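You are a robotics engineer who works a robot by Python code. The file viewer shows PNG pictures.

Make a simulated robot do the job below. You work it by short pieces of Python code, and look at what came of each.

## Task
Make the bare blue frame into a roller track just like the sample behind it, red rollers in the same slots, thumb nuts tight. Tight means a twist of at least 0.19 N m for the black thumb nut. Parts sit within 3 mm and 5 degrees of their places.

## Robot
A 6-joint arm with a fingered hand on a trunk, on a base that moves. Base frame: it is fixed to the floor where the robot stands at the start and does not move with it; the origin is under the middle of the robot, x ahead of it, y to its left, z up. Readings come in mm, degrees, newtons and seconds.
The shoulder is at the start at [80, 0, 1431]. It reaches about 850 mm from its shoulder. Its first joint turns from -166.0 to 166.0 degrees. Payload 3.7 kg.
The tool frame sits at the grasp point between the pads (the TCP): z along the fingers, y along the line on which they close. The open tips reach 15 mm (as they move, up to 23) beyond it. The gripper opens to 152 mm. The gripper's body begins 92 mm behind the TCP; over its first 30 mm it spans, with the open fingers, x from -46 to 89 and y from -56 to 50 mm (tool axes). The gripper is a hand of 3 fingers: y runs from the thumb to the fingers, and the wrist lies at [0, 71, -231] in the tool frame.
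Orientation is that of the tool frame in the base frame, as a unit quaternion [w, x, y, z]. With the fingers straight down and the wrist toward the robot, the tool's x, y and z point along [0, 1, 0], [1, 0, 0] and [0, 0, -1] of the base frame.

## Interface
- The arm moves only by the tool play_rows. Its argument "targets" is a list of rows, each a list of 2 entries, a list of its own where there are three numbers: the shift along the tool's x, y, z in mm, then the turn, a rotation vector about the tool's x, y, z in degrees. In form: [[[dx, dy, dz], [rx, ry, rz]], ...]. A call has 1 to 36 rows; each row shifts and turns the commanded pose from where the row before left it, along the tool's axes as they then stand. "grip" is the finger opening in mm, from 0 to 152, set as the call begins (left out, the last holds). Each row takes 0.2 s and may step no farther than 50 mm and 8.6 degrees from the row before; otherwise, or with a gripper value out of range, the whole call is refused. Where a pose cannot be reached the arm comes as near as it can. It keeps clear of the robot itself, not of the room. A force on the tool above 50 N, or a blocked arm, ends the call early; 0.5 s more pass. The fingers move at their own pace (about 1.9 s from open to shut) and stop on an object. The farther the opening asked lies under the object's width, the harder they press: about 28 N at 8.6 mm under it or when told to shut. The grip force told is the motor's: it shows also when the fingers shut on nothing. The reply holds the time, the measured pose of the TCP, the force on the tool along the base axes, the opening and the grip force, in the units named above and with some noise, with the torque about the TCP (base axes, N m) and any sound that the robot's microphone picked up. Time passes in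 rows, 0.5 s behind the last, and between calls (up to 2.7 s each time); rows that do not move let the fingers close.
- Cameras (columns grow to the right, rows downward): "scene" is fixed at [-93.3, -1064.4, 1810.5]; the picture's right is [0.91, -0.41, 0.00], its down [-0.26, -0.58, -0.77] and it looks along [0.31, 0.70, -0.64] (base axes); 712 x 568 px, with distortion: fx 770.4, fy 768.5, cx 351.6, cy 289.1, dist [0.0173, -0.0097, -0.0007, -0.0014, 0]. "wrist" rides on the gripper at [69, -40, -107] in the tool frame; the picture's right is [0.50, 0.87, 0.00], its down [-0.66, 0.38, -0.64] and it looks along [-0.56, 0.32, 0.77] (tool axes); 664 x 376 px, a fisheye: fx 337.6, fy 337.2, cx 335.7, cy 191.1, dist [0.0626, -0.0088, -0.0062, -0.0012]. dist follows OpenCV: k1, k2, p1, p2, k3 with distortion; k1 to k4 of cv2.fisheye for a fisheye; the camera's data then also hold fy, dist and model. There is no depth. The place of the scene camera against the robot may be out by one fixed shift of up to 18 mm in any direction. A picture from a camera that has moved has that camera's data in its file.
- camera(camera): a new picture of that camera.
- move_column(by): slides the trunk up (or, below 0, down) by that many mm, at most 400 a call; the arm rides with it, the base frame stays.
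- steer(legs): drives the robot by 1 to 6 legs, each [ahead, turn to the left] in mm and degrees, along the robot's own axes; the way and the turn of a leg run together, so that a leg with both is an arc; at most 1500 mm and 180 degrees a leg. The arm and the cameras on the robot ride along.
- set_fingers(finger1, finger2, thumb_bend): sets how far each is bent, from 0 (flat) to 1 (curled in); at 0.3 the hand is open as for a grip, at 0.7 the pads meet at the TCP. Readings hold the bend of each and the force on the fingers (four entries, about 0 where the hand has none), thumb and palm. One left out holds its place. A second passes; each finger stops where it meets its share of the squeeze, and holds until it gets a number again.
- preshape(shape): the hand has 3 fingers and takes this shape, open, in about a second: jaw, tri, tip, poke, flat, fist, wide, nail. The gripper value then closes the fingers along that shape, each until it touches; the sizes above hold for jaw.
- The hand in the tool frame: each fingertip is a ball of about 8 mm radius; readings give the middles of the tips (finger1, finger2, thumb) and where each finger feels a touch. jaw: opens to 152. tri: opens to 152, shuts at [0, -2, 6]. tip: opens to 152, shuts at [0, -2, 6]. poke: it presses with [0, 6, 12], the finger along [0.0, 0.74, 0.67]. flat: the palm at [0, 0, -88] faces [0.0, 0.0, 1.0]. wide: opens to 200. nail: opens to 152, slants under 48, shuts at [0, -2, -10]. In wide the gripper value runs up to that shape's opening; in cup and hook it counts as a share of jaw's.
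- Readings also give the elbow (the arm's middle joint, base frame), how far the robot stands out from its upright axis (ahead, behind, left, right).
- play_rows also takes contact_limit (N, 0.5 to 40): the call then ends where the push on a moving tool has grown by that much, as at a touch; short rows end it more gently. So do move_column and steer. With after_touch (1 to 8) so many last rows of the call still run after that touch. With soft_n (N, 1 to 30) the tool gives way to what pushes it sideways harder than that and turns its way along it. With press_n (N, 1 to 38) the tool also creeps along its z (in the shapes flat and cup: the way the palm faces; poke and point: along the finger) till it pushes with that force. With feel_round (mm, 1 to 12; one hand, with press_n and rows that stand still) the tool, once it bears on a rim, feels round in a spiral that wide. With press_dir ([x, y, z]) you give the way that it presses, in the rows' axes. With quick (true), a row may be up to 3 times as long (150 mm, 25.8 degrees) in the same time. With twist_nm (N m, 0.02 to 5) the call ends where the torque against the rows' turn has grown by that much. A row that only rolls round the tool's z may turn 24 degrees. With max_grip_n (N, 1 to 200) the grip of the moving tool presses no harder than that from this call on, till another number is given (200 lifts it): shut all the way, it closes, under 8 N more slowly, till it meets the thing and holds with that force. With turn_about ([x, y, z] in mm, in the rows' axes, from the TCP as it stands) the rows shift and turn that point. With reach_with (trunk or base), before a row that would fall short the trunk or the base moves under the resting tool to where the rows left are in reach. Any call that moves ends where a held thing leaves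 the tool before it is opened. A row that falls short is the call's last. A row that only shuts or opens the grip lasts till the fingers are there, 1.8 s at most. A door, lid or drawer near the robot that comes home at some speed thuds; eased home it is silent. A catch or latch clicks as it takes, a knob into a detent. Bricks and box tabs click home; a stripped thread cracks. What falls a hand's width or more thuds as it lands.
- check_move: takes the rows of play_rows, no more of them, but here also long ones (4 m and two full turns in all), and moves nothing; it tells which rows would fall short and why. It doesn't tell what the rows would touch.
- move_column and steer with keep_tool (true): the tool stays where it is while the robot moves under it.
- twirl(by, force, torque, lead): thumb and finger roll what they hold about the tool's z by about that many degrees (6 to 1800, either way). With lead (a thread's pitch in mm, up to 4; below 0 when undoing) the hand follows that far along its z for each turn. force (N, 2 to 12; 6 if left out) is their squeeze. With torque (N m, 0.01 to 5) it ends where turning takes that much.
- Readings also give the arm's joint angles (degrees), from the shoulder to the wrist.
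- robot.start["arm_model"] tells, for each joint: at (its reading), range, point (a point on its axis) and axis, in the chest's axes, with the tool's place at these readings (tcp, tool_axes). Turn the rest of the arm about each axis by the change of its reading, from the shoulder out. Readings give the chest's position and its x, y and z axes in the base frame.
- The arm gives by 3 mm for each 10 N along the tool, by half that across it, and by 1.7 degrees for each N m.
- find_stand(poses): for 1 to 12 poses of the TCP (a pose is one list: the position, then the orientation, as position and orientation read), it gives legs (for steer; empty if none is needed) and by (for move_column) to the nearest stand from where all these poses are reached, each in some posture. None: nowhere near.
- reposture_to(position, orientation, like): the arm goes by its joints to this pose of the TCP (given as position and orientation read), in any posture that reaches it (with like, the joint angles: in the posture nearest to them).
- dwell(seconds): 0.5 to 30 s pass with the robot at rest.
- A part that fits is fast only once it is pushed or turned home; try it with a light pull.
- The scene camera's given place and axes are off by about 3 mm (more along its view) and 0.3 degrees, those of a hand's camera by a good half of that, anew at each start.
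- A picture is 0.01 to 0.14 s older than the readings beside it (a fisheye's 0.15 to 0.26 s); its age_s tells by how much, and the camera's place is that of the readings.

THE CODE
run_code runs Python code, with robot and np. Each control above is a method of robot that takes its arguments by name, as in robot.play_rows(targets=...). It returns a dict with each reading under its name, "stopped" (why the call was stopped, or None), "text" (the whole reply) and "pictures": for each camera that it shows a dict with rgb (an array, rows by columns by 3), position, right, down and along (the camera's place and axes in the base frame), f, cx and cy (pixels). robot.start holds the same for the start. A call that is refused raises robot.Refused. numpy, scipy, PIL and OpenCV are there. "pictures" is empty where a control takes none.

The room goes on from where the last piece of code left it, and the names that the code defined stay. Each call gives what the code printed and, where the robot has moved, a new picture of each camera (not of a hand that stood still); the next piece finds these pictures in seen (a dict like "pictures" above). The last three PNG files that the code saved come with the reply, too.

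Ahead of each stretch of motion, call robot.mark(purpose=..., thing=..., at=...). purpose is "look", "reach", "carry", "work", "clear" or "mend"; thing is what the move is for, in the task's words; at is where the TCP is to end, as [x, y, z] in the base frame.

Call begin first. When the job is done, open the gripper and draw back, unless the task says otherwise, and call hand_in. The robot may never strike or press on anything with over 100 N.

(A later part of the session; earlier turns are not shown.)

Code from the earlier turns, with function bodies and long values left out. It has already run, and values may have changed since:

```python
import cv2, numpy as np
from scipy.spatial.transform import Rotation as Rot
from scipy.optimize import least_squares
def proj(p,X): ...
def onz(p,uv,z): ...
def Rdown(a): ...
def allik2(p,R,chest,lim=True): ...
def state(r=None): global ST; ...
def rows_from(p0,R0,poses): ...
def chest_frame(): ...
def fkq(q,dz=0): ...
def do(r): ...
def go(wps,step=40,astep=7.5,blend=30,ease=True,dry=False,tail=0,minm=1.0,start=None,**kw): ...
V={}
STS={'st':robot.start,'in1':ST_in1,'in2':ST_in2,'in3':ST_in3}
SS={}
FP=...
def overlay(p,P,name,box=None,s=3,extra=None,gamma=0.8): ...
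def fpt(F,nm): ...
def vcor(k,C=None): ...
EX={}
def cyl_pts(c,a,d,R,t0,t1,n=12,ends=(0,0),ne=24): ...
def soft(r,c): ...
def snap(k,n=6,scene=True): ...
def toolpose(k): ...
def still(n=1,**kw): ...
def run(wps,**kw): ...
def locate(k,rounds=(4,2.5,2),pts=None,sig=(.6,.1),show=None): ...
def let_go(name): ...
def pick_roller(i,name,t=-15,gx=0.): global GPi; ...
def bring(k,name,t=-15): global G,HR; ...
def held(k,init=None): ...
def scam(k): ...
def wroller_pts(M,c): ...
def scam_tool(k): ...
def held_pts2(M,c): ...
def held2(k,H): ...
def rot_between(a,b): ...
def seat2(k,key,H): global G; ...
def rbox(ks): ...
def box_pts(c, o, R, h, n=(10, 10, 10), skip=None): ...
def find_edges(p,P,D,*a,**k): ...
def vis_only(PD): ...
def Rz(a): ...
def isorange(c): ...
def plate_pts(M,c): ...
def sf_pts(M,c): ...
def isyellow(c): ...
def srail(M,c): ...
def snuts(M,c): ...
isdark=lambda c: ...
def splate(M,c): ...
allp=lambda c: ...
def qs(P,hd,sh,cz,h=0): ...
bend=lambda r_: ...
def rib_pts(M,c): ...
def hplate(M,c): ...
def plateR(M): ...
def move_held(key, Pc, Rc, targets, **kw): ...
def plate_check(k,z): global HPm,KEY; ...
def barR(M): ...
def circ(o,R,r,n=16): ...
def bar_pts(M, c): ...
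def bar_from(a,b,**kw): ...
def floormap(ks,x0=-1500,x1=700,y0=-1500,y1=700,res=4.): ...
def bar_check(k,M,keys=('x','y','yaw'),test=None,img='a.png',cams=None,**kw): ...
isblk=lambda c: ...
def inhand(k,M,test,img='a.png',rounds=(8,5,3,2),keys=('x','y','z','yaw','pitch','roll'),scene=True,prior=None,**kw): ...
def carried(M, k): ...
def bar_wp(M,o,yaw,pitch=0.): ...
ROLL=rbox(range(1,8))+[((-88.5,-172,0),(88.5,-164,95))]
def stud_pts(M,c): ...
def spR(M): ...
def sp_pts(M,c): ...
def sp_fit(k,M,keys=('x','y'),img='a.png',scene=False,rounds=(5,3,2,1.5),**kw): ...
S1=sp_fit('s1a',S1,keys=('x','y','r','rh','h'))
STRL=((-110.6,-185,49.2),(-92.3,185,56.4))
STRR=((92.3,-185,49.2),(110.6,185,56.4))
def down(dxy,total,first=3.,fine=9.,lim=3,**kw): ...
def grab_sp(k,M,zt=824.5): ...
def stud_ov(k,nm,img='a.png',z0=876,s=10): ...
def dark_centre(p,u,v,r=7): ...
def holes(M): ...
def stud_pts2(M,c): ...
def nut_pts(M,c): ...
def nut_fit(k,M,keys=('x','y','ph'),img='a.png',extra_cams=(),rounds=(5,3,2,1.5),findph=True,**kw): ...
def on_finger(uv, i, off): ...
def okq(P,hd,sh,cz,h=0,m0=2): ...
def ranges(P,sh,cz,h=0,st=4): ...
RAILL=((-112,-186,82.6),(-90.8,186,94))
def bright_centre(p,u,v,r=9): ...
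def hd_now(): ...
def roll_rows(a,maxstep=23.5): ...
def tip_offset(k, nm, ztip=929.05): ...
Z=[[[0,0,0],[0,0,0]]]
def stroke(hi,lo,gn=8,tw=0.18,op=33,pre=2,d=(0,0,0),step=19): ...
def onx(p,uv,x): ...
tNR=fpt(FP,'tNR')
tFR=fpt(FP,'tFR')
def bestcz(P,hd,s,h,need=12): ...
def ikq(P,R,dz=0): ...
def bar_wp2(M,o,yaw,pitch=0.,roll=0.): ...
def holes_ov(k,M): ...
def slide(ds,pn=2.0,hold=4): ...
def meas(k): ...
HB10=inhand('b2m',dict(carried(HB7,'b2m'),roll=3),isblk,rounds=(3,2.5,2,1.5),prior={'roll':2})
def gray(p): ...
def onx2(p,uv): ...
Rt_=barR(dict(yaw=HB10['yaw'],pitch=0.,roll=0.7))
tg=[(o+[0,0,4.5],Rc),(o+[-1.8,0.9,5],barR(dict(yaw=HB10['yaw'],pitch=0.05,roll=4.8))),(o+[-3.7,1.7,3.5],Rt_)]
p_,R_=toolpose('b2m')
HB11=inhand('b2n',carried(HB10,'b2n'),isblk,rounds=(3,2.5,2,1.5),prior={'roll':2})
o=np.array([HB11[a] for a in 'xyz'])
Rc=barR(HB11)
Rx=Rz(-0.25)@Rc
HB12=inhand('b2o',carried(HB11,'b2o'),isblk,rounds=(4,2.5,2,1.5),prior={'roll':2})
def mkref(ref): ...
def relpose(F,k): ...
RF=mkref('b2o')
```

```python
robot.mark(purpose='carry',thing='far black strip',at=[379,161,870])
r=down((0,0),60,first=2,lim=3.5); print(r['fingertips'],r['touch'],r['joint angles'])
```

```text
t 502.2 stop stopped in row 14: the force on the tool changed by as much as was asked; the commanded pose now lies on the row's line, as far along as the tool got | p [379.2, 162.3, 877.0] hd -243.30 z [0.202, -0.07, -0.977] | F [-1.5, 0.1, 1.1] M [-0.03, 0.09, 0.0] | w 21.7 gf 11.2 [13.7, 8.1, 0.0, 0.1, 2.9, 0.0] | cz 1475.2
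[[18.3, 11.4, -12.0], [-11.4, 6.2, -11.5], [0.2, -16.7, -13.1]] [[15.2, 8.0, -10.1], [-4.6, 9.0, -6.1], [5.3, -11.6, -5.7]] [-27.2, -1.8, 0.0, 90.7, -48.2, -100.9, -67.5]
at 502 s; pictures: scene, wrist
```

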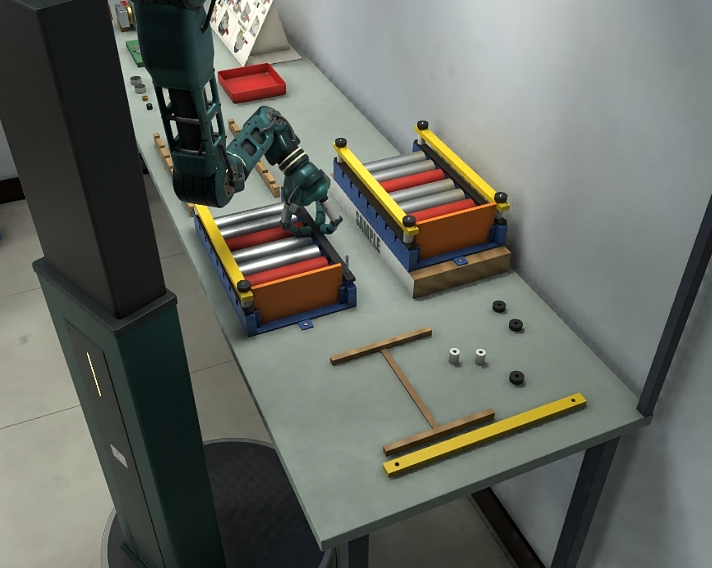

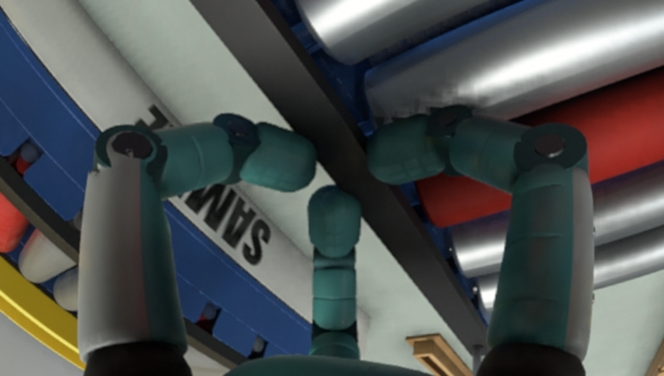

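```python
robot.mark(purpose='clear',thing='far black strip',at=[379,160,945])
Rt=state()[1]
r=do(robot.play_rows(targets=[[(Rt.T@np.array([0,0,1.2])).tolist(),[0,0,0]]]*2+Z,grip=38)); print(r['finger forces'])
p,R=state(); R120=Rdown(120)
wps=[((p[0],p[1],925),R),((400,20,955),R120),((465,-200,925),R120),((472.5,-239.1,885),R120),((472.5,-239.1,850),R120)]
go(wps,dry=2,blend=25,step=45)
```

```text
t 503.3 stop None | p [378.8, 161.8, 880.0] hd -243.24 z [0.207, -0.073, -0.976] | F [0.6, 0.2, 0.7] M [0.02, 0.01, -0.03] | w 36.9 gf 0.0 [0.5, 0.0, 0.0, 0.1, 0.0, 0.1] | cz 1475.3
[0.5, 0.0, 0.0, 0.1, 0.0, 0.1]
[379. 162. 894.] tilt 13 [ -27.   -2.   94.  -49. -103.  -70.]
[380. 156. 920.] tilt 12 [ -26.   -3.  101.  -50. -106.  -76.]
[385. 118. 934.] tilt 9 [ -17.   -6.  108.  -48. -103.  -87.]
[391.  77. 943.] tilt 5 [ -6.  -7. 113. -44. -99. -98.]
[398.  36. 951.] tilt 2 [   5.   -7.  115.  -40.  -95. -110.]
[407.  -4. 952.] tilt 0 [  15.   -6.  115.  -36.  -90. -119.]
[419. -44. 946.] tilt 0 [  24.   -5.  112.  -33.  -85. -125.]
[431. -84. 941.] tilt 0 [  32.   -2.  108.  -30.  -79. -131.]
[ 442. -124.  935.] tilt 0 [  39.    1.  104.  -27.  -75. -136.]
[ 454. -164.  930.] tilt 0 [  45.    5.   98.  -24.  -70. -141.]
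[ 465. -202.  919.] tilt 0 [  50.    9.   90.  -22.  -65. -145.]
[ 471. -232.  890.] tilt 0 [  54.   13.   78.  -22.  -57. -145.]
[ 472. -239.  864.] tilt 0 [  55.   15.   70.  -23.  -50. -143.]
[ 472. -239.  850.] tilt 0 [  55.   16.   65.  -24.  -47. -141.]
rows 14 audit (8.9, 12.0, 1132)
at 503 s; pictures: scene, wrist
```

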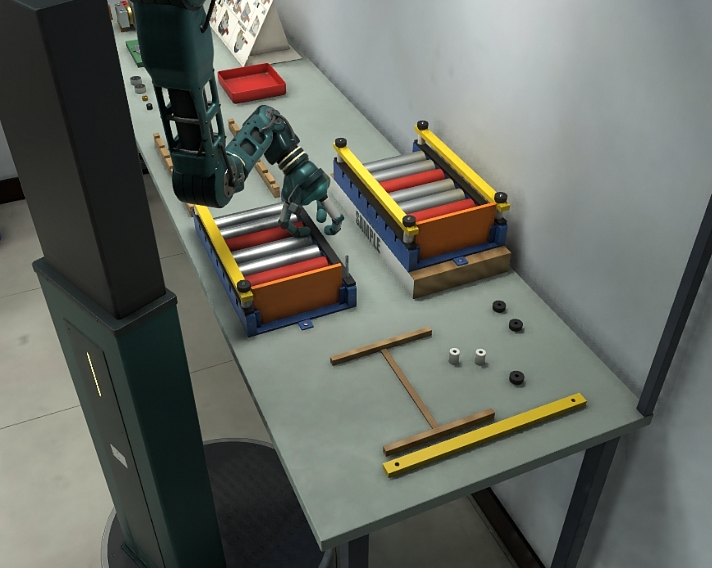

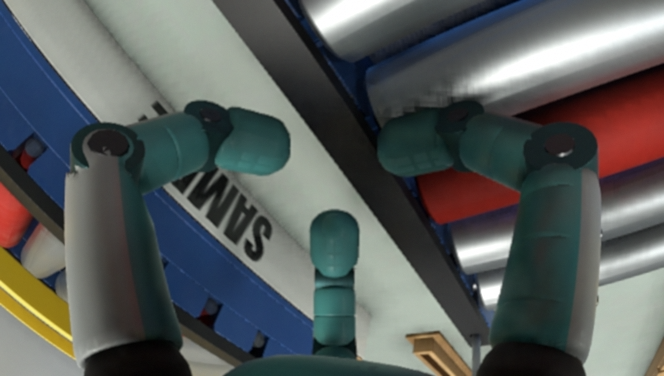

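```python
for z in (940,925,912,895,880):
    print(z,[(h,round(float(ikq((tNR[0],tNR[1],z),Rdown(h))[4]))) for h in (65,70,75,80,85,90,100)])
for h in (110,125,140,160,180): print(h,ikq((tFR[0],tFR[1],940),Rdown(h)).round(0))
print(ikq((472.5,-239.1,824),Rdown(98)),ikq((512.7,-260.5,824),Rdown(110)),ikq((512.7,-260.5,824),Rdown(125)))
```

```text
940 [(65, -123), (70, -120), (75, -117), (80, -114), (85, -111), (90, -108), (100, -102)]
925 [(65, -120), (70, -117), (75, -115), (80, -112), (85, -109), (90, -106), (100, -99)]
912 [(65, -118), (70, -115), (75, -112), (80, -110), (85, -107), (90, -104), (100, -97)]
895 [(65, -115), (70, -112), (75, -110), (80, -107), (85, -104), (90, -101), (100, -94)]
880 [(65, -112), (70, -110), (75, -107), (80, -104), (85, -101), (90, -98), (100, -92)]
110 [ -36.   24.   73.  -35. -118.  -63.]
125 [ -37.   21.   77.  -39. -112.  -76.]
140 [ -38.   17.   82.  -41. -104.  -89.]
160 [ -38.   13.   89.  -39.  -93. -105.]
180 [ -36.    9.   94.  -34.  -82. -123.]
[  51.57   21.76   49.63  -40.39  -52.18 -107.22] [  52.79   33.35   28.35  -42.97  -36.91 -110.99] [  54.92   29.28   36.28  -28.51  -30.91 -137.47]
at 503 s; pictures: none, as the robot has not moved
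```

```python
robot.mark(purpose='reach',thing='white spacer',at=[472.5,-239,824.5])
R98=Rdown(98)
wps=[((p[0],p[1],925),R),((400,20,955),Rdown(114)),((465,-200,925),Rdown(100)),((472.5,-238,885),R98),((472.5,-238,850),R98)]
r=run(wps,blend=25,step=45,tail=2,grip=34)
snap('s3a')
S3=sp_fit('s3a',dict(S1,x=472.3,y=-237.5,z=844.6,r=8.9,rh=3.5,h=25),keys=('x','y'),rounds=(7,4,2,1.5))
```

```text
rows 14 audit (8.7, 12.1, 1132)
t 506.6 stop None | p [471.5, -238.9, 848.8] hd -262.09 z [-0.002, -0.0, -1.0] | F [-0.6, -0.1, 0.4] M [0.01, 0.0, -0.02] | w 32.8 gf 0.0 [0.0, 0.0, 0.0, 0.0, 0.0, 0.0] | cz 1475.3
s3a cam-read [ 0.    0.12 -0.94] [-0.16 -0.06  0.03]
 n 73 med 0.34;
{'x': (470.36, 0.06), 'y': (-238.8, 0.05)}
in tool [1.12 0.19 3.73]
at 507 s; pictures: scene, wrist, a.png
```

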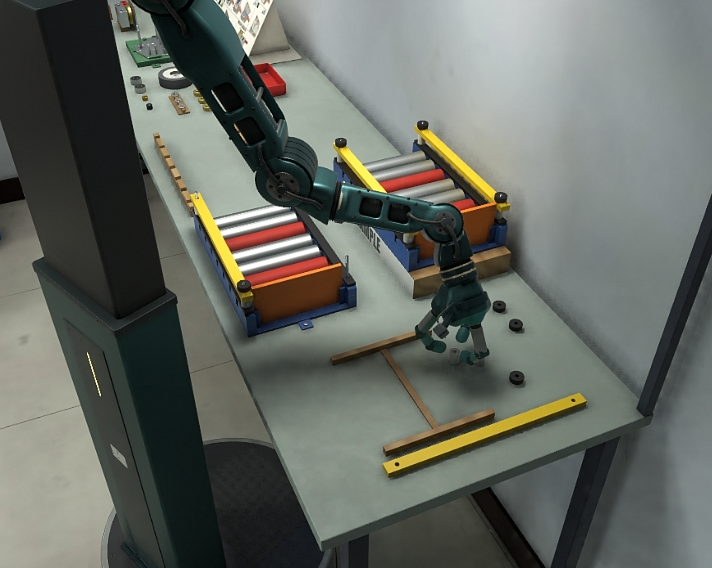

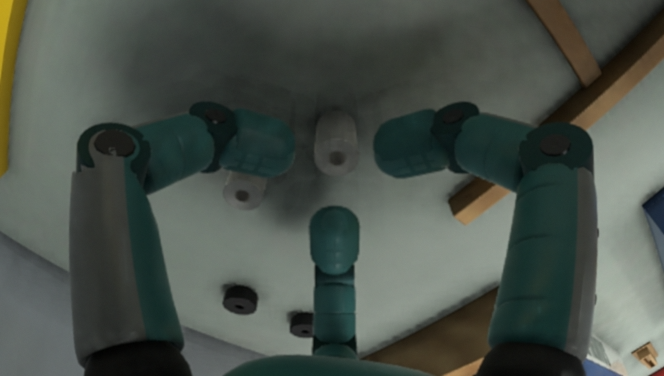

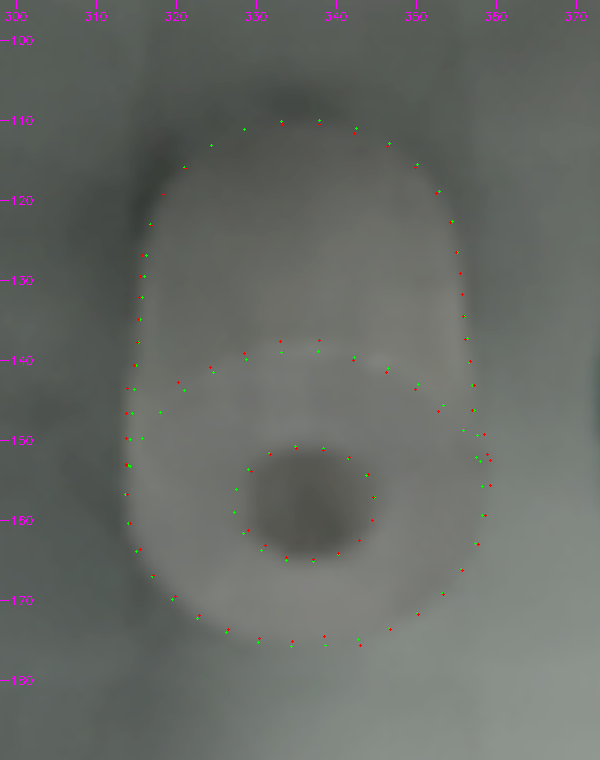

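```python
r=grab_sp('s3a',S3,827)
assert 13<r['gripper_width']<17.5
snap('s3b',scene=False); zs3=toolpose('s3b')[0][2]
robot.mark(purpose='carry',thing='white spacer',at=[tNR[0],tNR[1],884])
p,R=state(); R88=Rdown(88)
wps=[((p[0],p[1],885),R),((395,-75,948),Rdown(92)),((tNR[0],tNR[1],949),R88),((tNR[0],tNR[1],941),R88)]
go(wps,dry=2,blend=20,step=40)
r=run(wps,blend=20,step=40,tail=2)
snap('s3c'); EX['s3c']=ROLL+[STRL,RAILL,STRR]; locate('s3c',show='b.png',sig=(1.2,.15)); tp=toolpose('s3c')
S3c=sp_fit('s3c',dict(S1,x=tp[0][0],y=tp[0][1],z=tp[0][2]+844.8-zs3,r=8.9,rh=3.45,h=25),keys=('x','y','z','tx','ty'),img='a.png',prior={'z':0.4,'tx':1,'ty':1})
print(tp[0],tNR,zs3)
stud_ov('s3c','NR',img='c.png')
```

```text
t 507.4 stop None | p [471.1, -238.4, 827.6] hd -261.98 z [-0.002, -0.0, -1.0] | F [0.9, 0.1, -0.3] M [0.02, 0.0, 0.0] | w 32.8 gf 0.1 [0.1, 0.0, 0.0, 0.1, 0.0, 0.0] | cz 1474.9
t 509.6 stop None | p [471.0, -238.1, 827.9] hd -262.09 z [0.0, 0.0, -1.0] | F [0.9, 0.3, -0.5] M [0.0, -0.04, -0.01] | w 15.4 gf 7.6 [5.6, 5.9, 0.1, 0.0, 4.6, 0.0] | cz 1474.9
[[11.6, 6.8, -11.3], [-13.4, 6.2, -10.8], [0.5, -14.9, -10.9]]
s3b cam-read [0.05 1.39 0.15] [-0.14  0.04 -0.07]
[ 471. -238.  840.] tilt 0 [  51.   20.   57.  -38.  -56. -111.]
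[ 471. -238.  864.] tilt 0 [  51.   18.   65.  -36.  -61. -116.]
[ 463. -221.  891.] tilt 0 [  50.   14.   77.  -34.  -69. -118.]
[ 449. -191.  903.] tilt 0 [  46.   10.   86.  -35.  -76. -117.]
[ 435. -160.  915.] tilt 0 [  42.    6.   94.  -36.  -82. -115.]
[ 420. -129.  927.] tilt 0 [  38.    2.  101.  -37.  -88. -113.]
[406. -99. 939.] tilt 0 [  33.   -1.  107.  -39.  -94. -110.]
[392. -67. 948.] tilt 0 [  26.   -3.  111.  -41. -100. -106.]
[378. -34. 949.] tilt 0 [  19.   -5.  113.  -42. -106.  -99.]
[369. -11. 948.] tilt 0 [  14.   -6.  114.  -42. -110.  -95.]
[367.  -5. 941.] tilt 0 [  13.   -7.  113.  -42. -110.  -92.]
rows 11 audit (5.3, 11.8, 1132)
rows 11 audit (5.3, 11.8, 1132)
t 512.3 stop None | p [365.5, -6.1, 941.8] hd 88.28 z [-0.004, 0.002, -1.0] | F [-0.8, 0.3, 0.8] M [0.0, -0.02, -0.01] | w 14.4 gf 7.8 [5.3, 6.6, 0.0, 0.1, 4.6, 0.0] | cz 1474.9
s3c cam-read [ 0.26  0.96 -0.1 ] [0.14 0.01 0.09]
s3c edges 21 med 0.23 view [-1.27  0.2  -0.04 -0.01 -0.09 -0.01]
 n 49 med 0.48;
{'x': (368.0, 0.23), 'y': (-7.11, 0.12), 'z': (959.56, 0.33), 'tx': (0.42, 0.39), 'ty': (-0.33, 0.4)}
in tool [ -1.5   -0.21 -17.66]
[366.45  -6.85 941.91] [366.54  -5.24 929.05] 827.9769087212887
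at 512 s; pictures: scene, wrist, b.png, a.png, c.png
```

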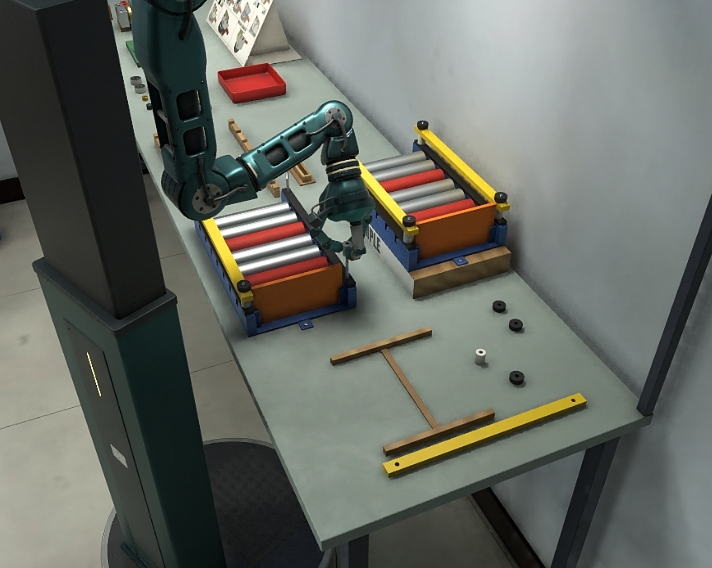

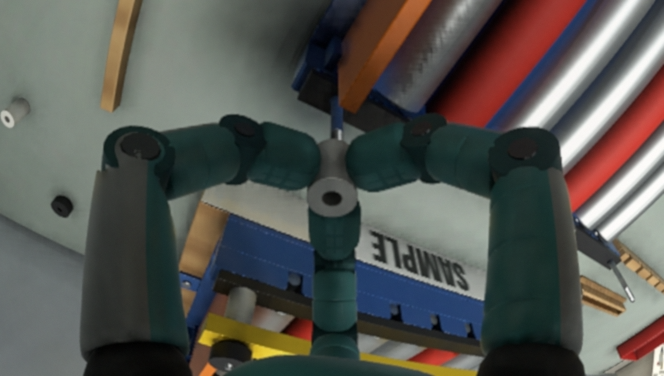

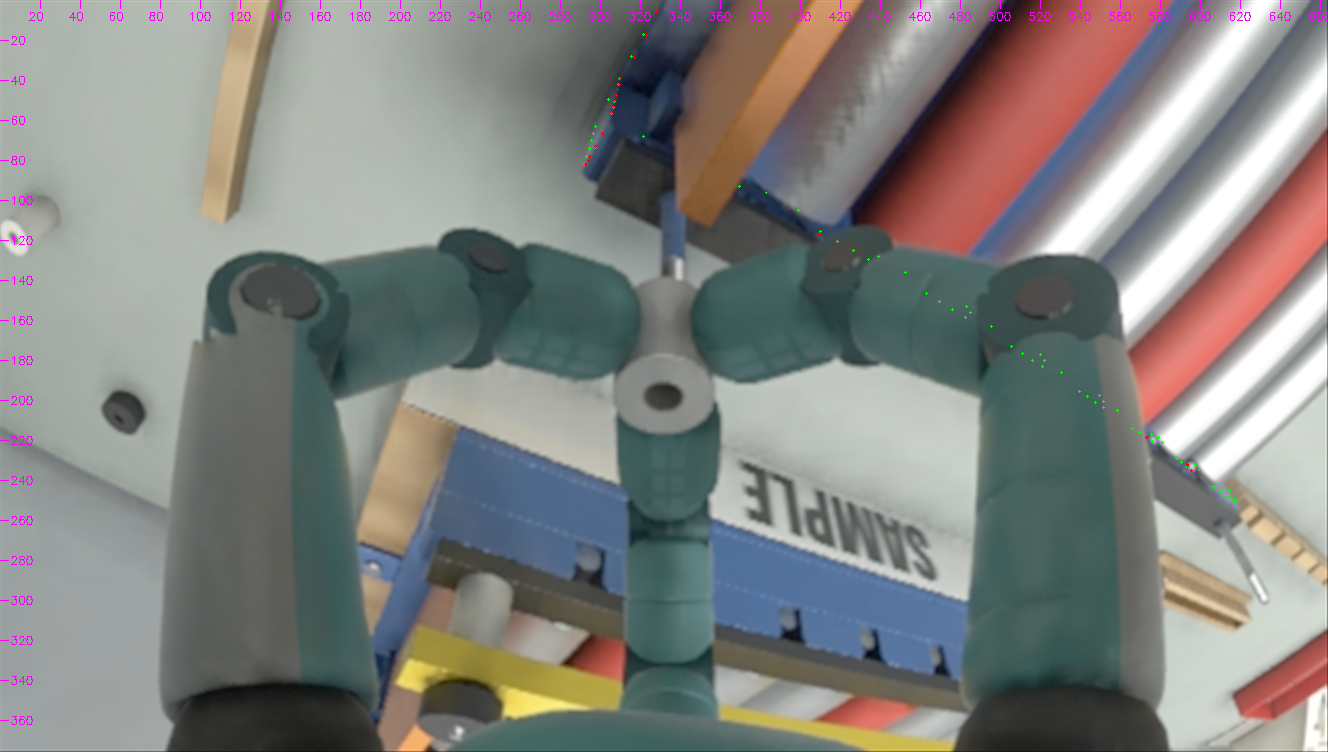

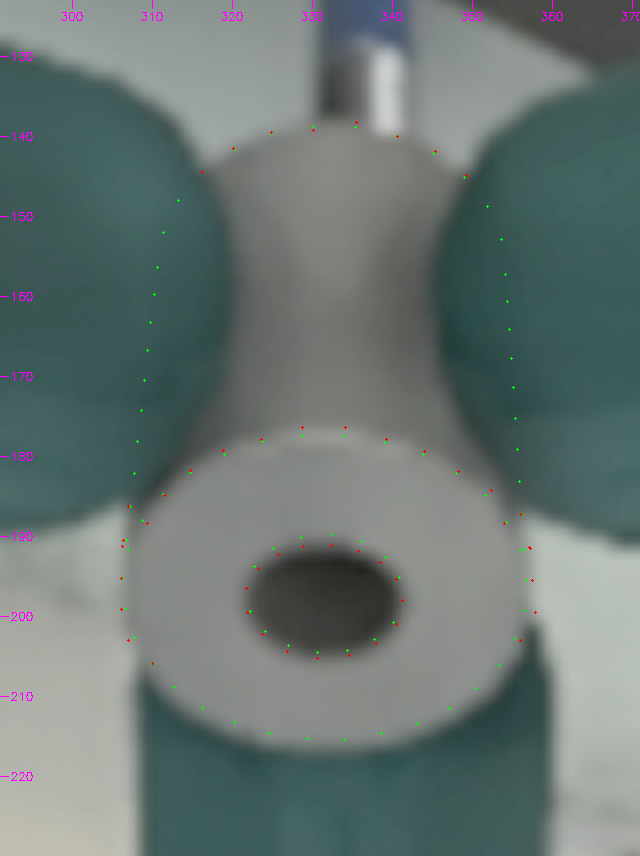

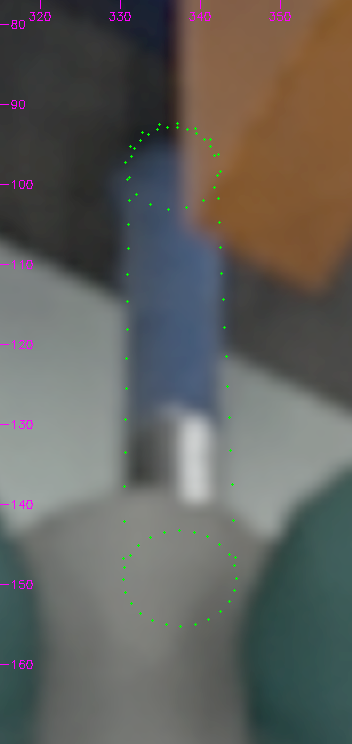

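```python
S3c=sp_fit('s3c',dict(S3c,r=8.9),keys=('x','y','z','tx','ty'),img='a.png',prior={'z':3,'tx':1,'ty':1},rounds=(3,2,1.5))
def thread_z(k,nm,v):
    p=vcor(k); t=fpt(FP,'t'+nm); d=np.array(p['position'][:2])-t[:2]; d/=np.linalg.norm(d)
    zs=np.arange(870,930,0.05); P=np.c_[np.tile(t[:2]+2.8*d,(len(zs),1)),zs]; return zs[np.argmin(np.abs(proj(p,P)[:,1]-v))]
print('thread',thread_z('s2c','FL',118.0),thread_z('s2d','FL',131.0),thread_z('s3c','NR',127.8),'foot',thread_z('s2c','FL',86.3),thread_z('s2d','FL',96.3),thread_z('s3c','NR',94.8))
q=scam('s3c'); u=proj(q,[tNR])[0].astype(int)
P=np.vstack([sp_pts(S3c,q['position'])[0],cyl_pts(q['position'],(tNR[0],tNR[1],876),(0,0,1),3,0,53)[0]])
overlay(q,P,'c.png',(u[0]-25,u[1]-25,u[0]+25,u[1]+30),16,gamma=0.7)
```

```text
n 49 med 0.19;
{'x': (366.61, 0.29), 'y': (-7.78, 0.15), 'z': (961.59, 0.41), 'tx': (-0.25, 0.34), 'ty': (-0.72, 0.37)}
in tool [ -0.13  -0.93 -19.68]
thread 913.0499999999608 913.7499999999602 915.3999999999587 foot 875.499999999995 875.6999999999948 878.2999999999925
at 512 s; pictures: a.png, c.png
```

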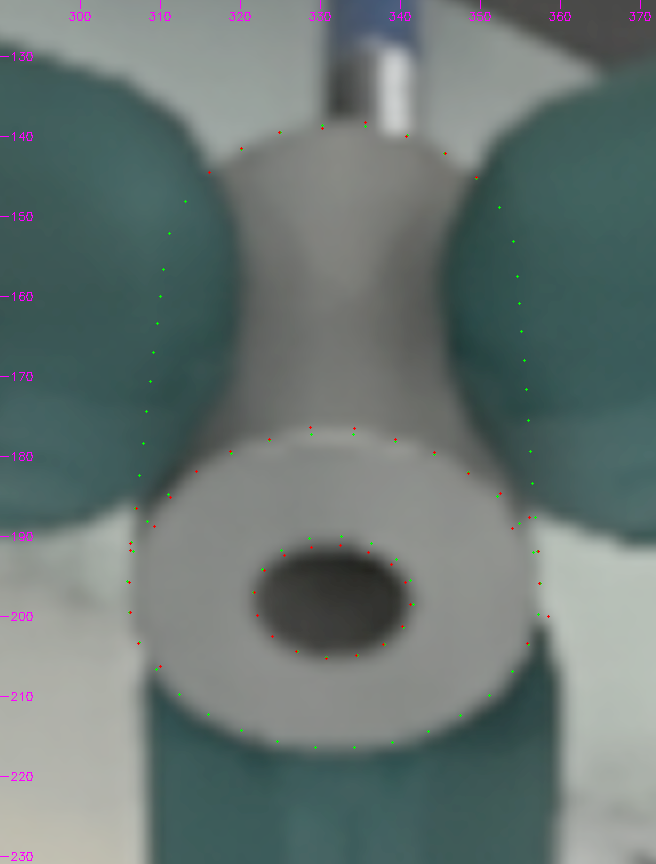

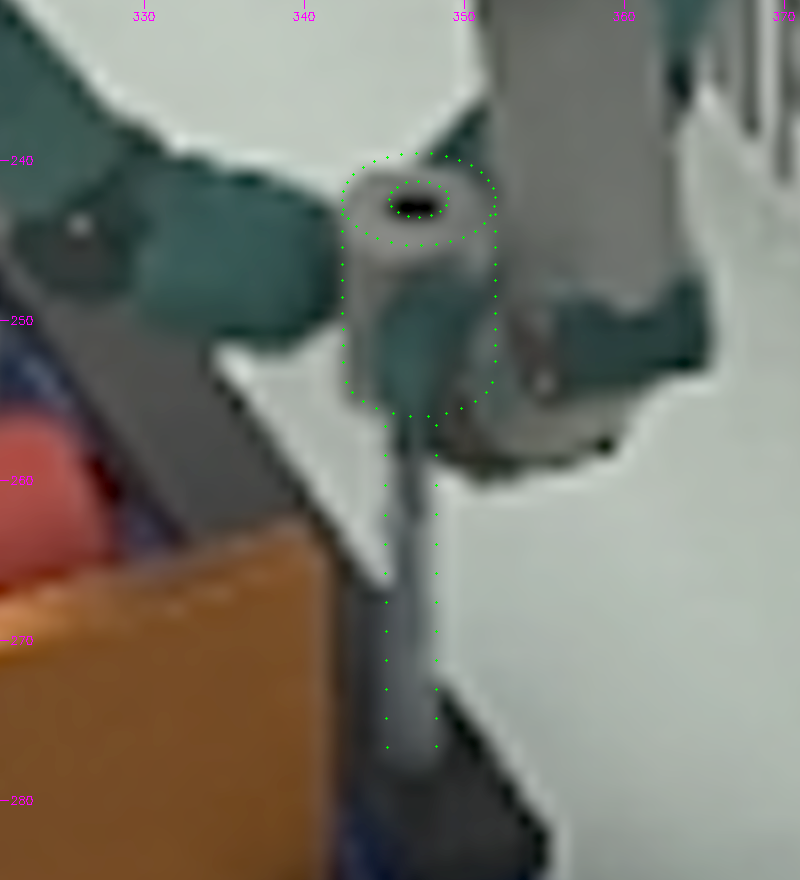

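```python
p_,R_=state(); b=p_+[0.25,2.2,0]
ps=[(b-[0,0,2],R_),(b-[0,0,3.5],R_),(b-[0,0,6],R_),(b-[0,0,9],R_),(b-[0,0,12],R_),(b-[0,0,16],Rz(-3)@R_),(b-[0,0,20],Rz(-6.5)@R_),(b-[0,0,24],Rz(-10)@R_),(b-[0,0,28],Rz(-12)@R_)]+[(b-[0,0,z],Rz(-13)@R_) for z in (33,38,43,48,53,57,61)]
rows=rows_from(p_,R_,ps); print(robot.check_move(targets=rows)['text'].split('\n')[0])
r=do(robot.play_rows(targets=rows,contact_limit=3)); print(r['fingertips'],r['touch'])
```

```text
every row is in reach
t 516.2 stop stopped in row 16: the force on the tool changed by as much as was asked; the commanded pose now lies on the row's line, as far along as the tool got | p [365.6, -3.1, 884.7] hd 75.07 z [-0.002, 0.002, -1.0] | F [-0.5, -0.4, 0.6] M [0.0, -0.02, -0.03] | w 14.7 gf 7.9 [5.5, 6.8, 0.0, 0.1, 5.1, 0.0] | cz 1474.9
[[11.6, 6.8, -11.3], [-13.4, 6.2, -10.8], [0.5, -14.9, -10.9]] [[6.0, 5.3, -9.7], [-8.2, 3.2, -9.2], [-1.2, -9.0, -11.5]]
at 516 s; pictures: scene, wrist
```

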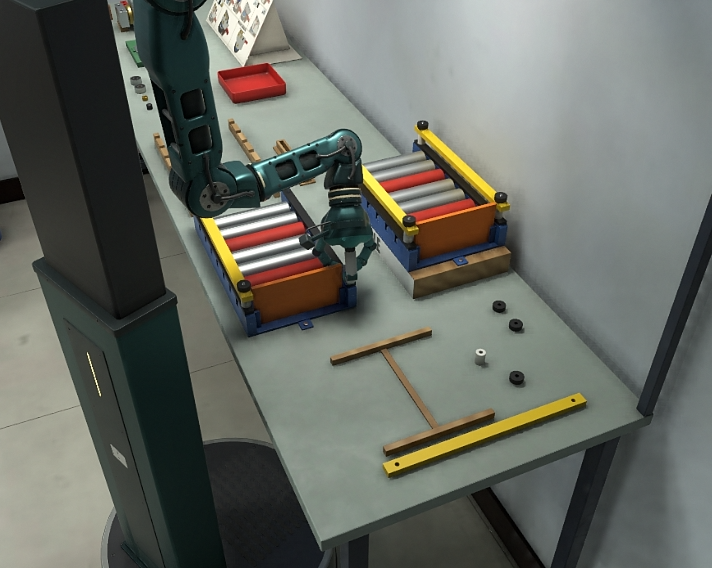

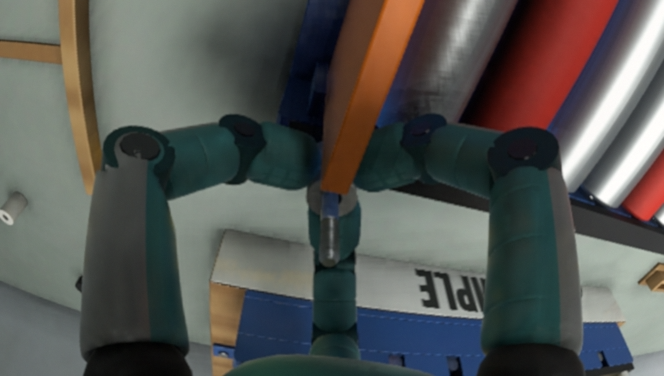

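```python
p,R=state()
robot.mark(purpose='clear',thing='white spacer',at=[p[0],p[1],942])
r=still(2,grip=34)
robot.mark(purpose='reach',thing='white spacer',at=[511.5,-260,825])
R125=Rdown(125)
wps=[((p[0],p[1],910),Rdown(77)),((p[0],p[1],942),Rdown(88)),((400,-80,942),Rdown(100)),((503,-240,900),Rdown(122)),((511.5,-259.5,880),R125),((511.5,-259.5,850),R125)]
go(wps,dry=2,blend=12,step=40)
r=run(wps,blend=12,step=40,tail=2)
snap('s4a')
S4=sp_fit('s4a',dict(S1,x=511.5,y=-259.5,z=844.6,r=8.9,rh=3.5,h=25),keys=('x','y'),rounds=(7,4,2,1.5))
```

```text
t 517.7 stop None | p [365.6, -3.1, 884.5] hd 75.07 z [-0.002, 0.002, -1.0] | F [0.1, 0.1, -0.7] M [0.0, -0.01, 0.0] | w 33.0 gf 0.0 [0.0, 0.0, 0.1, 0.0, 0.0, 0.0] | cz 1474.9
[366.  -3. 897.] tilt 0 [  13.   -5.  102.  -39. -110.  -76.]
[366.  -3. 919.] tilt 0 [  13.   -6.  107.  -41. -111.  -83.]
[367.  -5. 938.] tilt 0 [  13.   -7.  112.  -42. -110.  -91.]
[380. -35. 942.] tilt 0 [  20.   -6.  112.  -41. -102. -101.]
[395. -70. 942.] tilt 0 [  27.   -4.  111.  -39.  -94. -111.]
[ 414. -102.  936.] tilt 0 [  34.   -2.  107.  -36.  -87. -118.]
[ 434. -133.  928.] tilt 0 [  39.    2.  101.  -33.  -80. -125.]
[ 454. -164.  920.] tilt 0 [  44.    6.   94.  -30.  -73. -131.]
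[ 474. -194.  912.] tilt 0 [  48.   11.   86.  -26.  -66. -137.]
[ 494. -225.  904.] tilt 0 [  51.   16.   77.  -23.  -59. -143.]
[ 509. -253.  886.] tilt 0 [  54.   21.   65.  -20.  -50. -148.]
[ 512. -260.  863.] tilt 0 [  55.   24.   55.  -21.  -43. -147.]
[ 512. -260.  850.] tilt 0 [  55.   25.   51.  -23.  -40. -145.]
rows 13 audit (4.0, 12.3, 1132)
rows 13 audit (4.0, 12.3, 1132)
t 520.9 stop None | p [512.4, -260.4, 850.1] hd -235.09 z [0.003, 0.005, -1.0] | F [-0.3, 0.2, -0.3] M [-0.02, 0.01, 0.0] | w 33.0 gf 0.0 [0.0, 0.0, 0.0, 0.1, 0.0, 0.1] | cz 1474.9
s4a cam-read [-1.1   2.26 -1.23] [ 0.04  0.04 -0.14]
 n 77 med 0.19;
{'x': (512.72, 0.04), 'y': (-258.26, 0.05)}
in tool [-1.27  0.32  4.89]
at 521 s; pictures: scene, wrist, a.png
```

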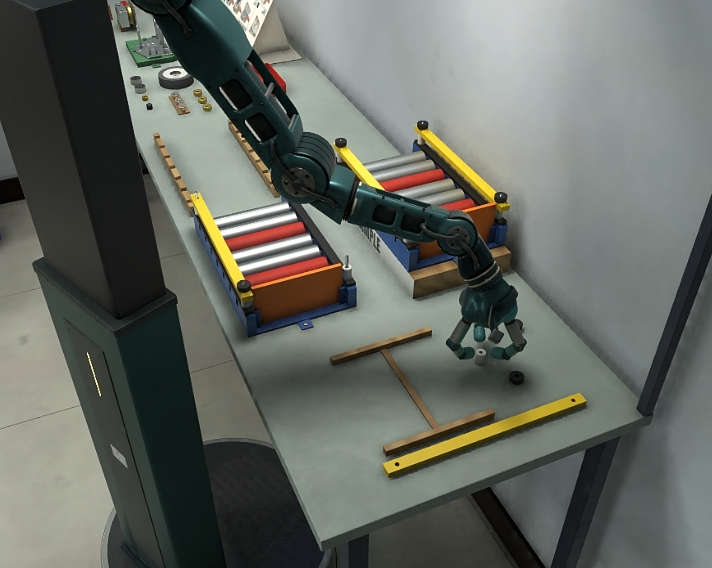

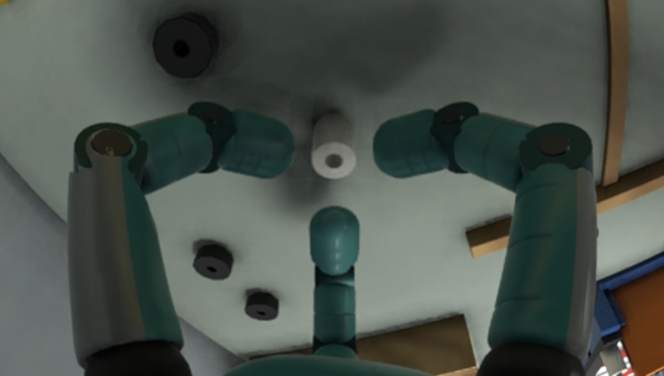

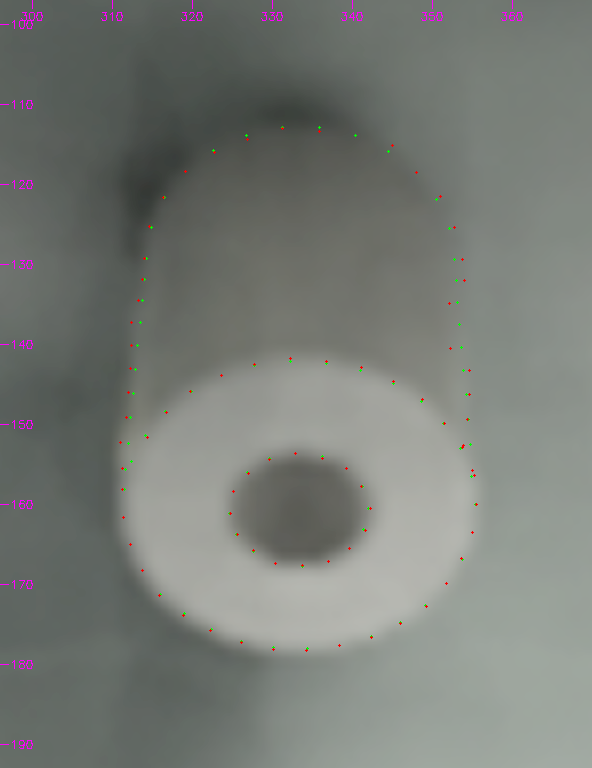

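```python
r=grab_sp('s4a',S4,825.5)
assert 13<r['gripper_width']<17.5
robot.mark(purpose='carry',thing='white spacer',at=[tFR[0],tFR[1],882])
p,R=state(); R150=Rdown(150)
wps=[((p[0],p[1],885),R),((400,-75,952),Rdown(130)),((tFR[0],tFR[1],955),R150),((tFR[0],tFR[1],940),R150)]
go(wps,dry=2,blend=22,step=45)
r=run(wps,blend=22,step=45,tail=2)
snap('s4c'); EX['s4c']=ROLL+[STRL,RAILL,STRR]; locate('s4c',show='b.png',sig=(1.2,.15)); tp=toolpose('s4c')
S4c=sp_fit('s4c',dict(S1,x=tp[0][0],y=tp[0][1],z=tp[0][2]+20.5,r=8.9,rh=3.45,h=25),keys=('x','y','z','tx','ty'),img='a.png',prior={'z':2,'tx':1,'ty':1})
print(tp[0],tFR)
stud_ov('s4c','FR',img='c.png')
```

```text
t 522.0 stop None | p [512.7, -258.5, 824.6] hd -235.09 z [0.003, 0.005, -1.0] | F [-0.1, 0.2, 0.3] M [0.01, -0.01, -0.03] | w 33.0 gf 0.1 [0.0, 0.0, 0.0, 0.0, 0.0, 0.0] | cz 1474.9
t 523.7 stop None | p [512.5, -258.3, 824.7] hd -235.09 z [0.003, 0.003, -1.0] | F [-0.2, -0.9, 0.0] M [0.01, 0.04, -0.01] | w 14.6 gf 6.0 [4.1, 4.5, 0.0, 0.1, 3.2, 0.1] | cz 1474.9
[[12.0, 7.5, -9.8], [-13.1, 6.6, -10.1], [0.1, -15.4, -10.3]]
[ 512. -258.  839.] tilt 0 [  55.   26.   46.  -24.  -37. -142.]
[ 512. -258.  868.] tilt 0 [  55.   23.   57.  -20.  -45. -147.]
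[ 497. -233.  894.] tilt 0 [  53.   17.   74.  -18.  -54. -150.]
[ 475. -197.  907.] tilt 0 [  50.   10.   86.  -19.  -60. -150.]
[ 454. -162.  920.] tilt 0 [  46.    4.   97.  -20.  -66. -149.]
[ 432. -127.  933.] tilt 0 [  42.   -2.  106.  -21.  -70. -147.]
[411. -92. 946.] tilt 0 [  36.   -6.  114.  -23.  -75. -144.]
[398. -52. 952.] tilt 0 [  28.  -10.  118.  -27.  -79. -138.]
[395.  -9. 952.] tilt 0 [  18.  -11.  119.  -30.  -82. -132.]
[392.  34. 953.] tilt 0 [   7.  -10.  119.  -34.  -86. -125.]
[389.  77. 953.] tilt 0 [  -2.   -9.  117.  -36.  -91. -119.]
[386. 120. 953.] tilt 0 [ -11.   -6.  115.  -38.  -95. -114.]
[383. 163. 954.] tilt 0 [ -19.   -2.  111.  -40.  -98. -110.]
[379. 206. 954.] tilt 0 [ -25.    2.  107.  -40. -100. -107.]
[376. 249. 954.] tilt 0 [ -30.    6.  101.  -41. -101. -104.]
[373. 292. 955.] tilt 0 [ -35.   11.   94.  -41. -101. -101.]
[371. 321. 953.] tilt 0 [ -37.   15.   89.  -41. -101.  -99.]
[371. 325. 940.] tilt 0 [-38.  15.  86. -41. -98. -97.]
rows 18 audit (13.6, 16.5, 1132)
rows 18 audit (13.6, 16.5, 1132)
t 528.2 stop None | p [371.1, 324.5, 939.9] hd -210.00 z [-0.003, -0.002, -1.0] | F [-0.1, 0.0, -0.1] M [-0.03, -0.01, 0.01] | w 14.1 gf 5.5 [4.0, 5.1, 0.0, 0.0, 3.8, 0.0] | cz 1476.2
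s4c cam-read [-1.53  2.06 -0.4 ] [-0.01 -0.04  0.09]
s4c edges 12 med 0.05 view [-0.05 -0.74  0.02  0.04  0.01 -0.04]
 n 47 med 0.30;
{'x': (372.07, 0.05), 'y': (325.67, 0.37), 'z': (959.29, 0.46), 'tx': (0.7, 0.52), 'ty': (-0.32, 0.35)}
in tool [ -1.44  -1.06 -20.14]
[370.37 324.91 939.16] [370.82 324.94 929.05]
at 528 s; pictures: scene, wrist, b.png, a.png, c.png
```

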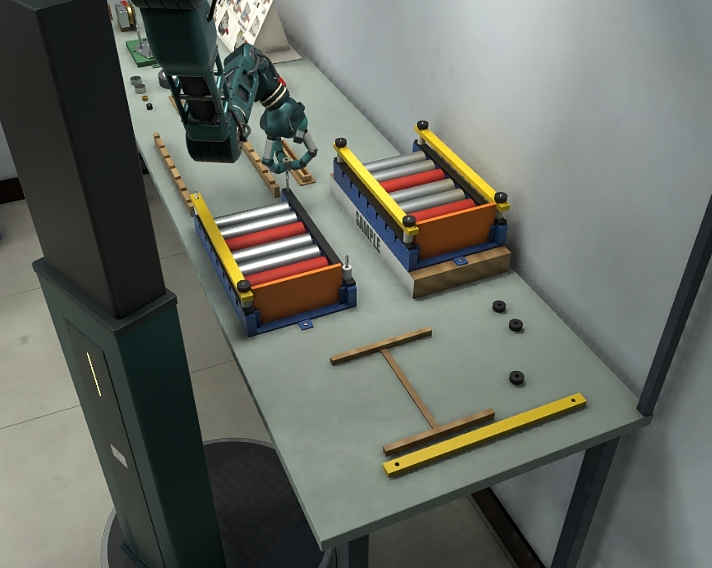

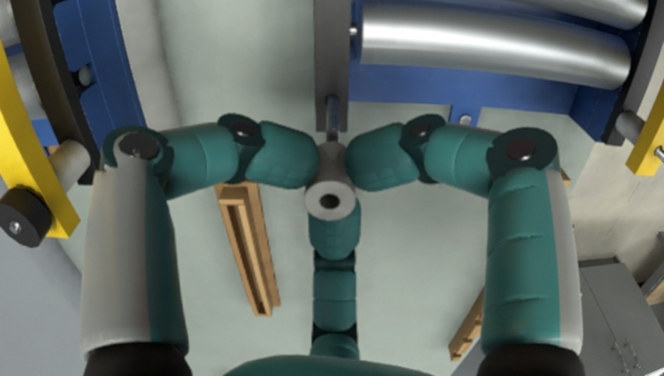

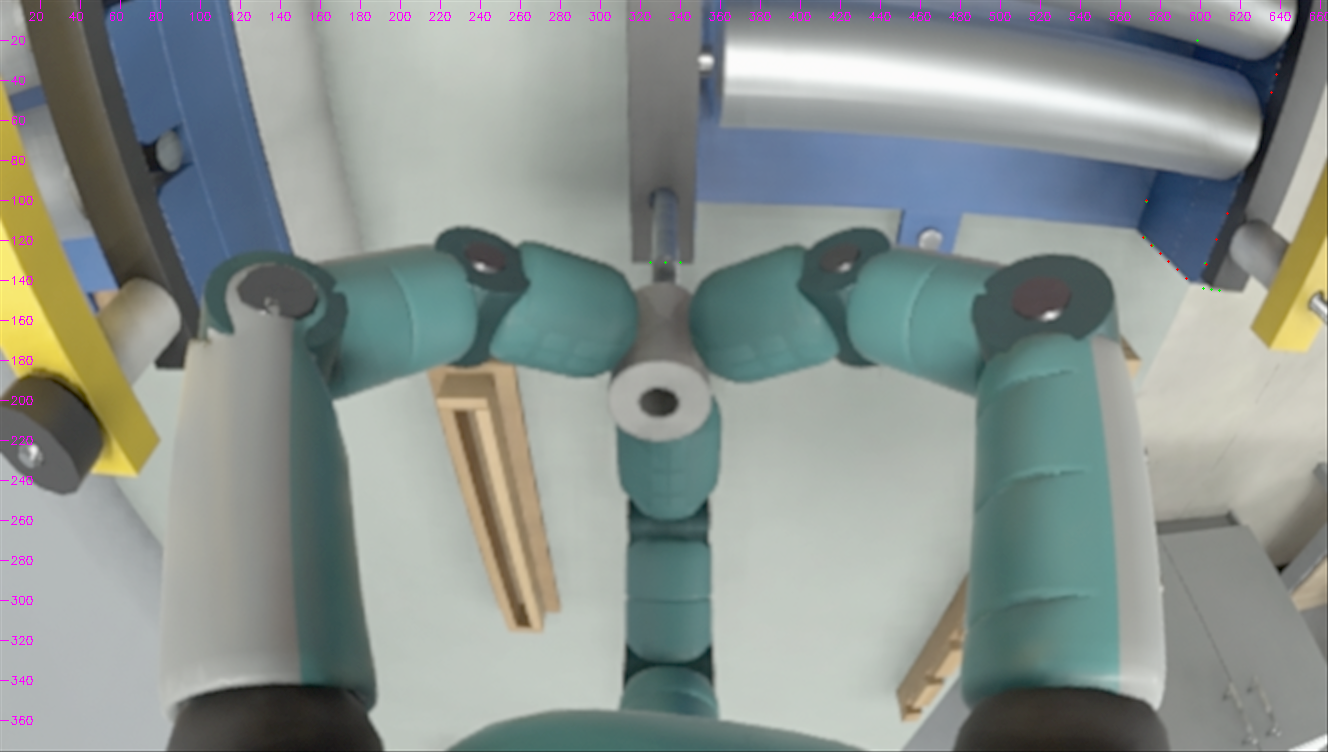

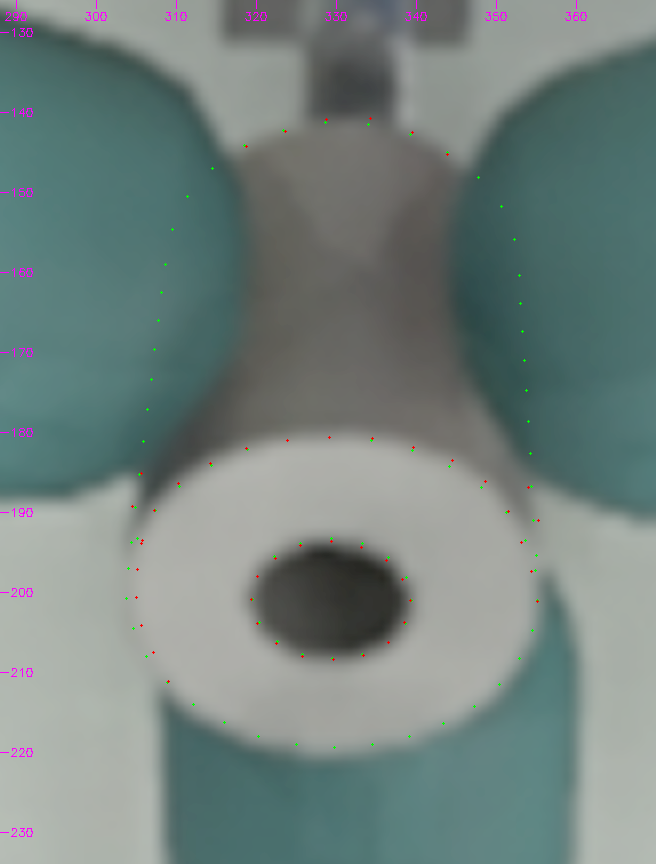

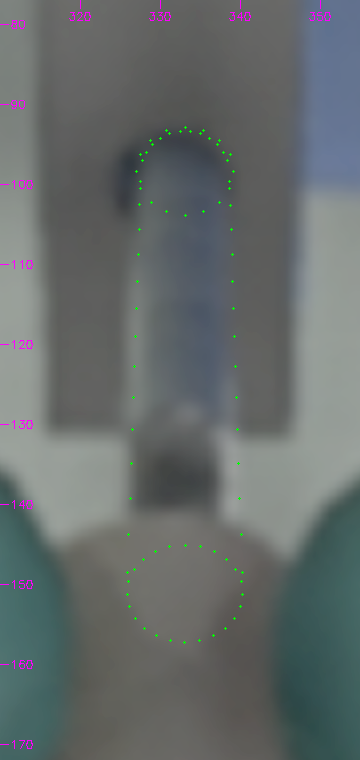

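```python
print(thread_z('s4c','FR',127.5),thread_z('s4c','FR',95.5))
r=down((-0.6,0.2),60,first=2)
```

```text
913.8999999999601 878.4499999999923
t 531.8 stop stopped in row 14: the force on the tool changed by as much as was asked; the commanded pose now lies on the row's line, as far along as the tool got | p [370.0, 325.8, 881.3] hd -210.00 z [-0.003, -0.002, -1.0] | F [-0.4, -0.7, 0.8] M [0.0, -0.01, -0.01] | w 14.0 gf 5.7 [4.4, 5.7, 0.0, 0.0, 4.6, 0.1] | cz 1476.2
at 532 s; pictures: scene, wrist
```

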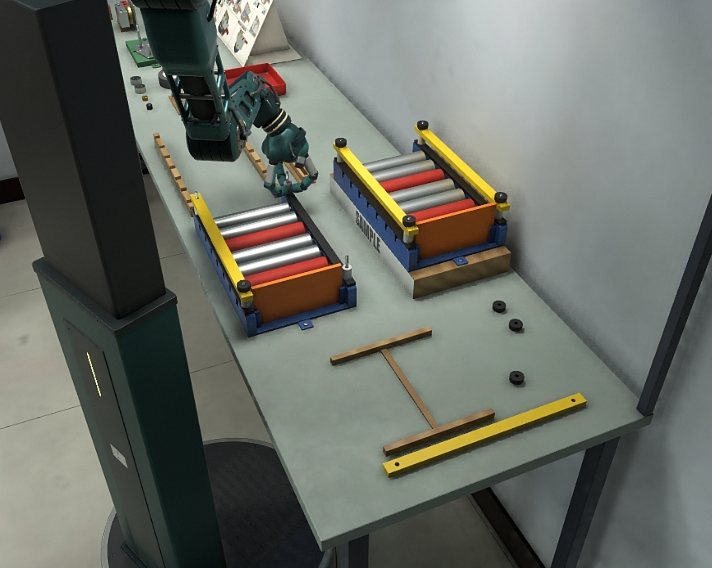

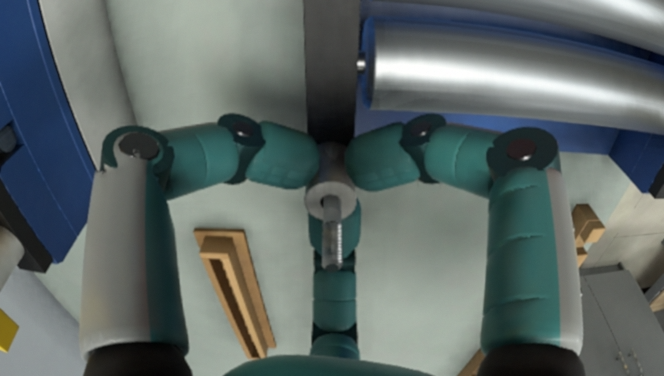

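```python
def ikb(P,R,dz=0,sgn=1):
    c,A=chest_frame(); c=c+np.array([0,0,dz])
    s=[q for q in allik2(A.T@(np.array(P,float)-c),A.T@R,[0,0,0],lim=False) if q[4]<0 and q[5]*sgn>0]
    return s[0] if s else None
for dz in (0,-60,-80,-100,-120): print(dz,[None if x is None else x.round(0).tolist() for x in (ikb((484,-418,817),Rdown(149.2),dz),ikb((532,-418,817),Rdown(149.2),dz))])
HP=np.array([[0,0,0],[70,40,-48],[-70,40,-48],[0,-82,-48],[85,-50,-107],[0,0,-130]])
def swing(Pa,Ra,Pb,Rb_):
    qa_=ikb(Pa,Ra,0,-1); qb=ikb(Pb,Rb_,0,1); out=[]
    for f in np.linspace(0,1,21):
        P_,R_,J_=fkq(qa_+(qb-qa_)*f); H=P_+HP@R_.T; L=np.array(Pb)-Pa; t=np.clip((P_-Pa)@L/(L@L),0,1); out.append((H[:,0].max(),H[:,2].min(),np.linalg.norm(P_-Pa-t*L)))
    out=np.array(out); print(Pa,Pb,qa_.round(0),qb.round(0),'max x %.0f min z %.0f off %.0f'%(out[:,0].max(),out[:,1].min(),out[:,2].max()))
swing(np.array([360,310,1030.]),Rdown(165),(484,-418,1000),Rdown(149.2))
swing(np.array([330,280,1030.]),Rdown(170),(380,-380,1040),Rdown(149.2))
swing(np.array([330,280,1030.]),Rdown(170),(280,-300,1040),Rdown(149.2))
swing(np.array([330,-300,1000.]),Rdown(100),(400,-418,1000),Rdown(149.2))
swing(np.array([300,-250,1000.]),Rdown(100),(350,-350,1000),Rdown(149.2))
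```

```text
0 [None, None]
-60 [None, None]
-80 [None, None]
-100 [[75.0, 47.0, 23.0, 25.0, -35.0, 142.0], None]
-120 [[75.0, 43.0, 37.0, 20.0, -44.0, 148.0], None]
[ 360.  310. 1030.] (484, -418, 1000) [ -38.   13.  109.  -40. -105. -122.] [ 75.  39.  57.  16. -60. 154.] max x 742 min z 1000 off 330
[ 330.  280. 1030.] (380, -380, 1040) [ -40.    6.  119.  -39. -106. -126.] [ 83.  24.  94.  19. -82. 153.] max x 661 min z 1030 off 317
[ 330.  280. 1030.] (280, -300, 1040) [ -40.    6.  119.  -39. -106. -126.] [ 93.   7. 120.  24. -94. 149.] max x 601 min z 1030 off 303
[ 330. -300. 1000.] (400, -418, 1000) [  74.    7.  111.  -18.  -81. -155.] [ 84.  30.  75.  20. -70. 149.] max x 496 min z 1000 off 127
[ 300. -250. 1000.] (350, -350, 1000) [  72.   -2.  122.  -19.  -84. -154.] [ 85.  16.  98.  20. -79. 150.] max x 455 min z 1000 off 134
at 532 s; pictures: none, as the robot has not moved
```

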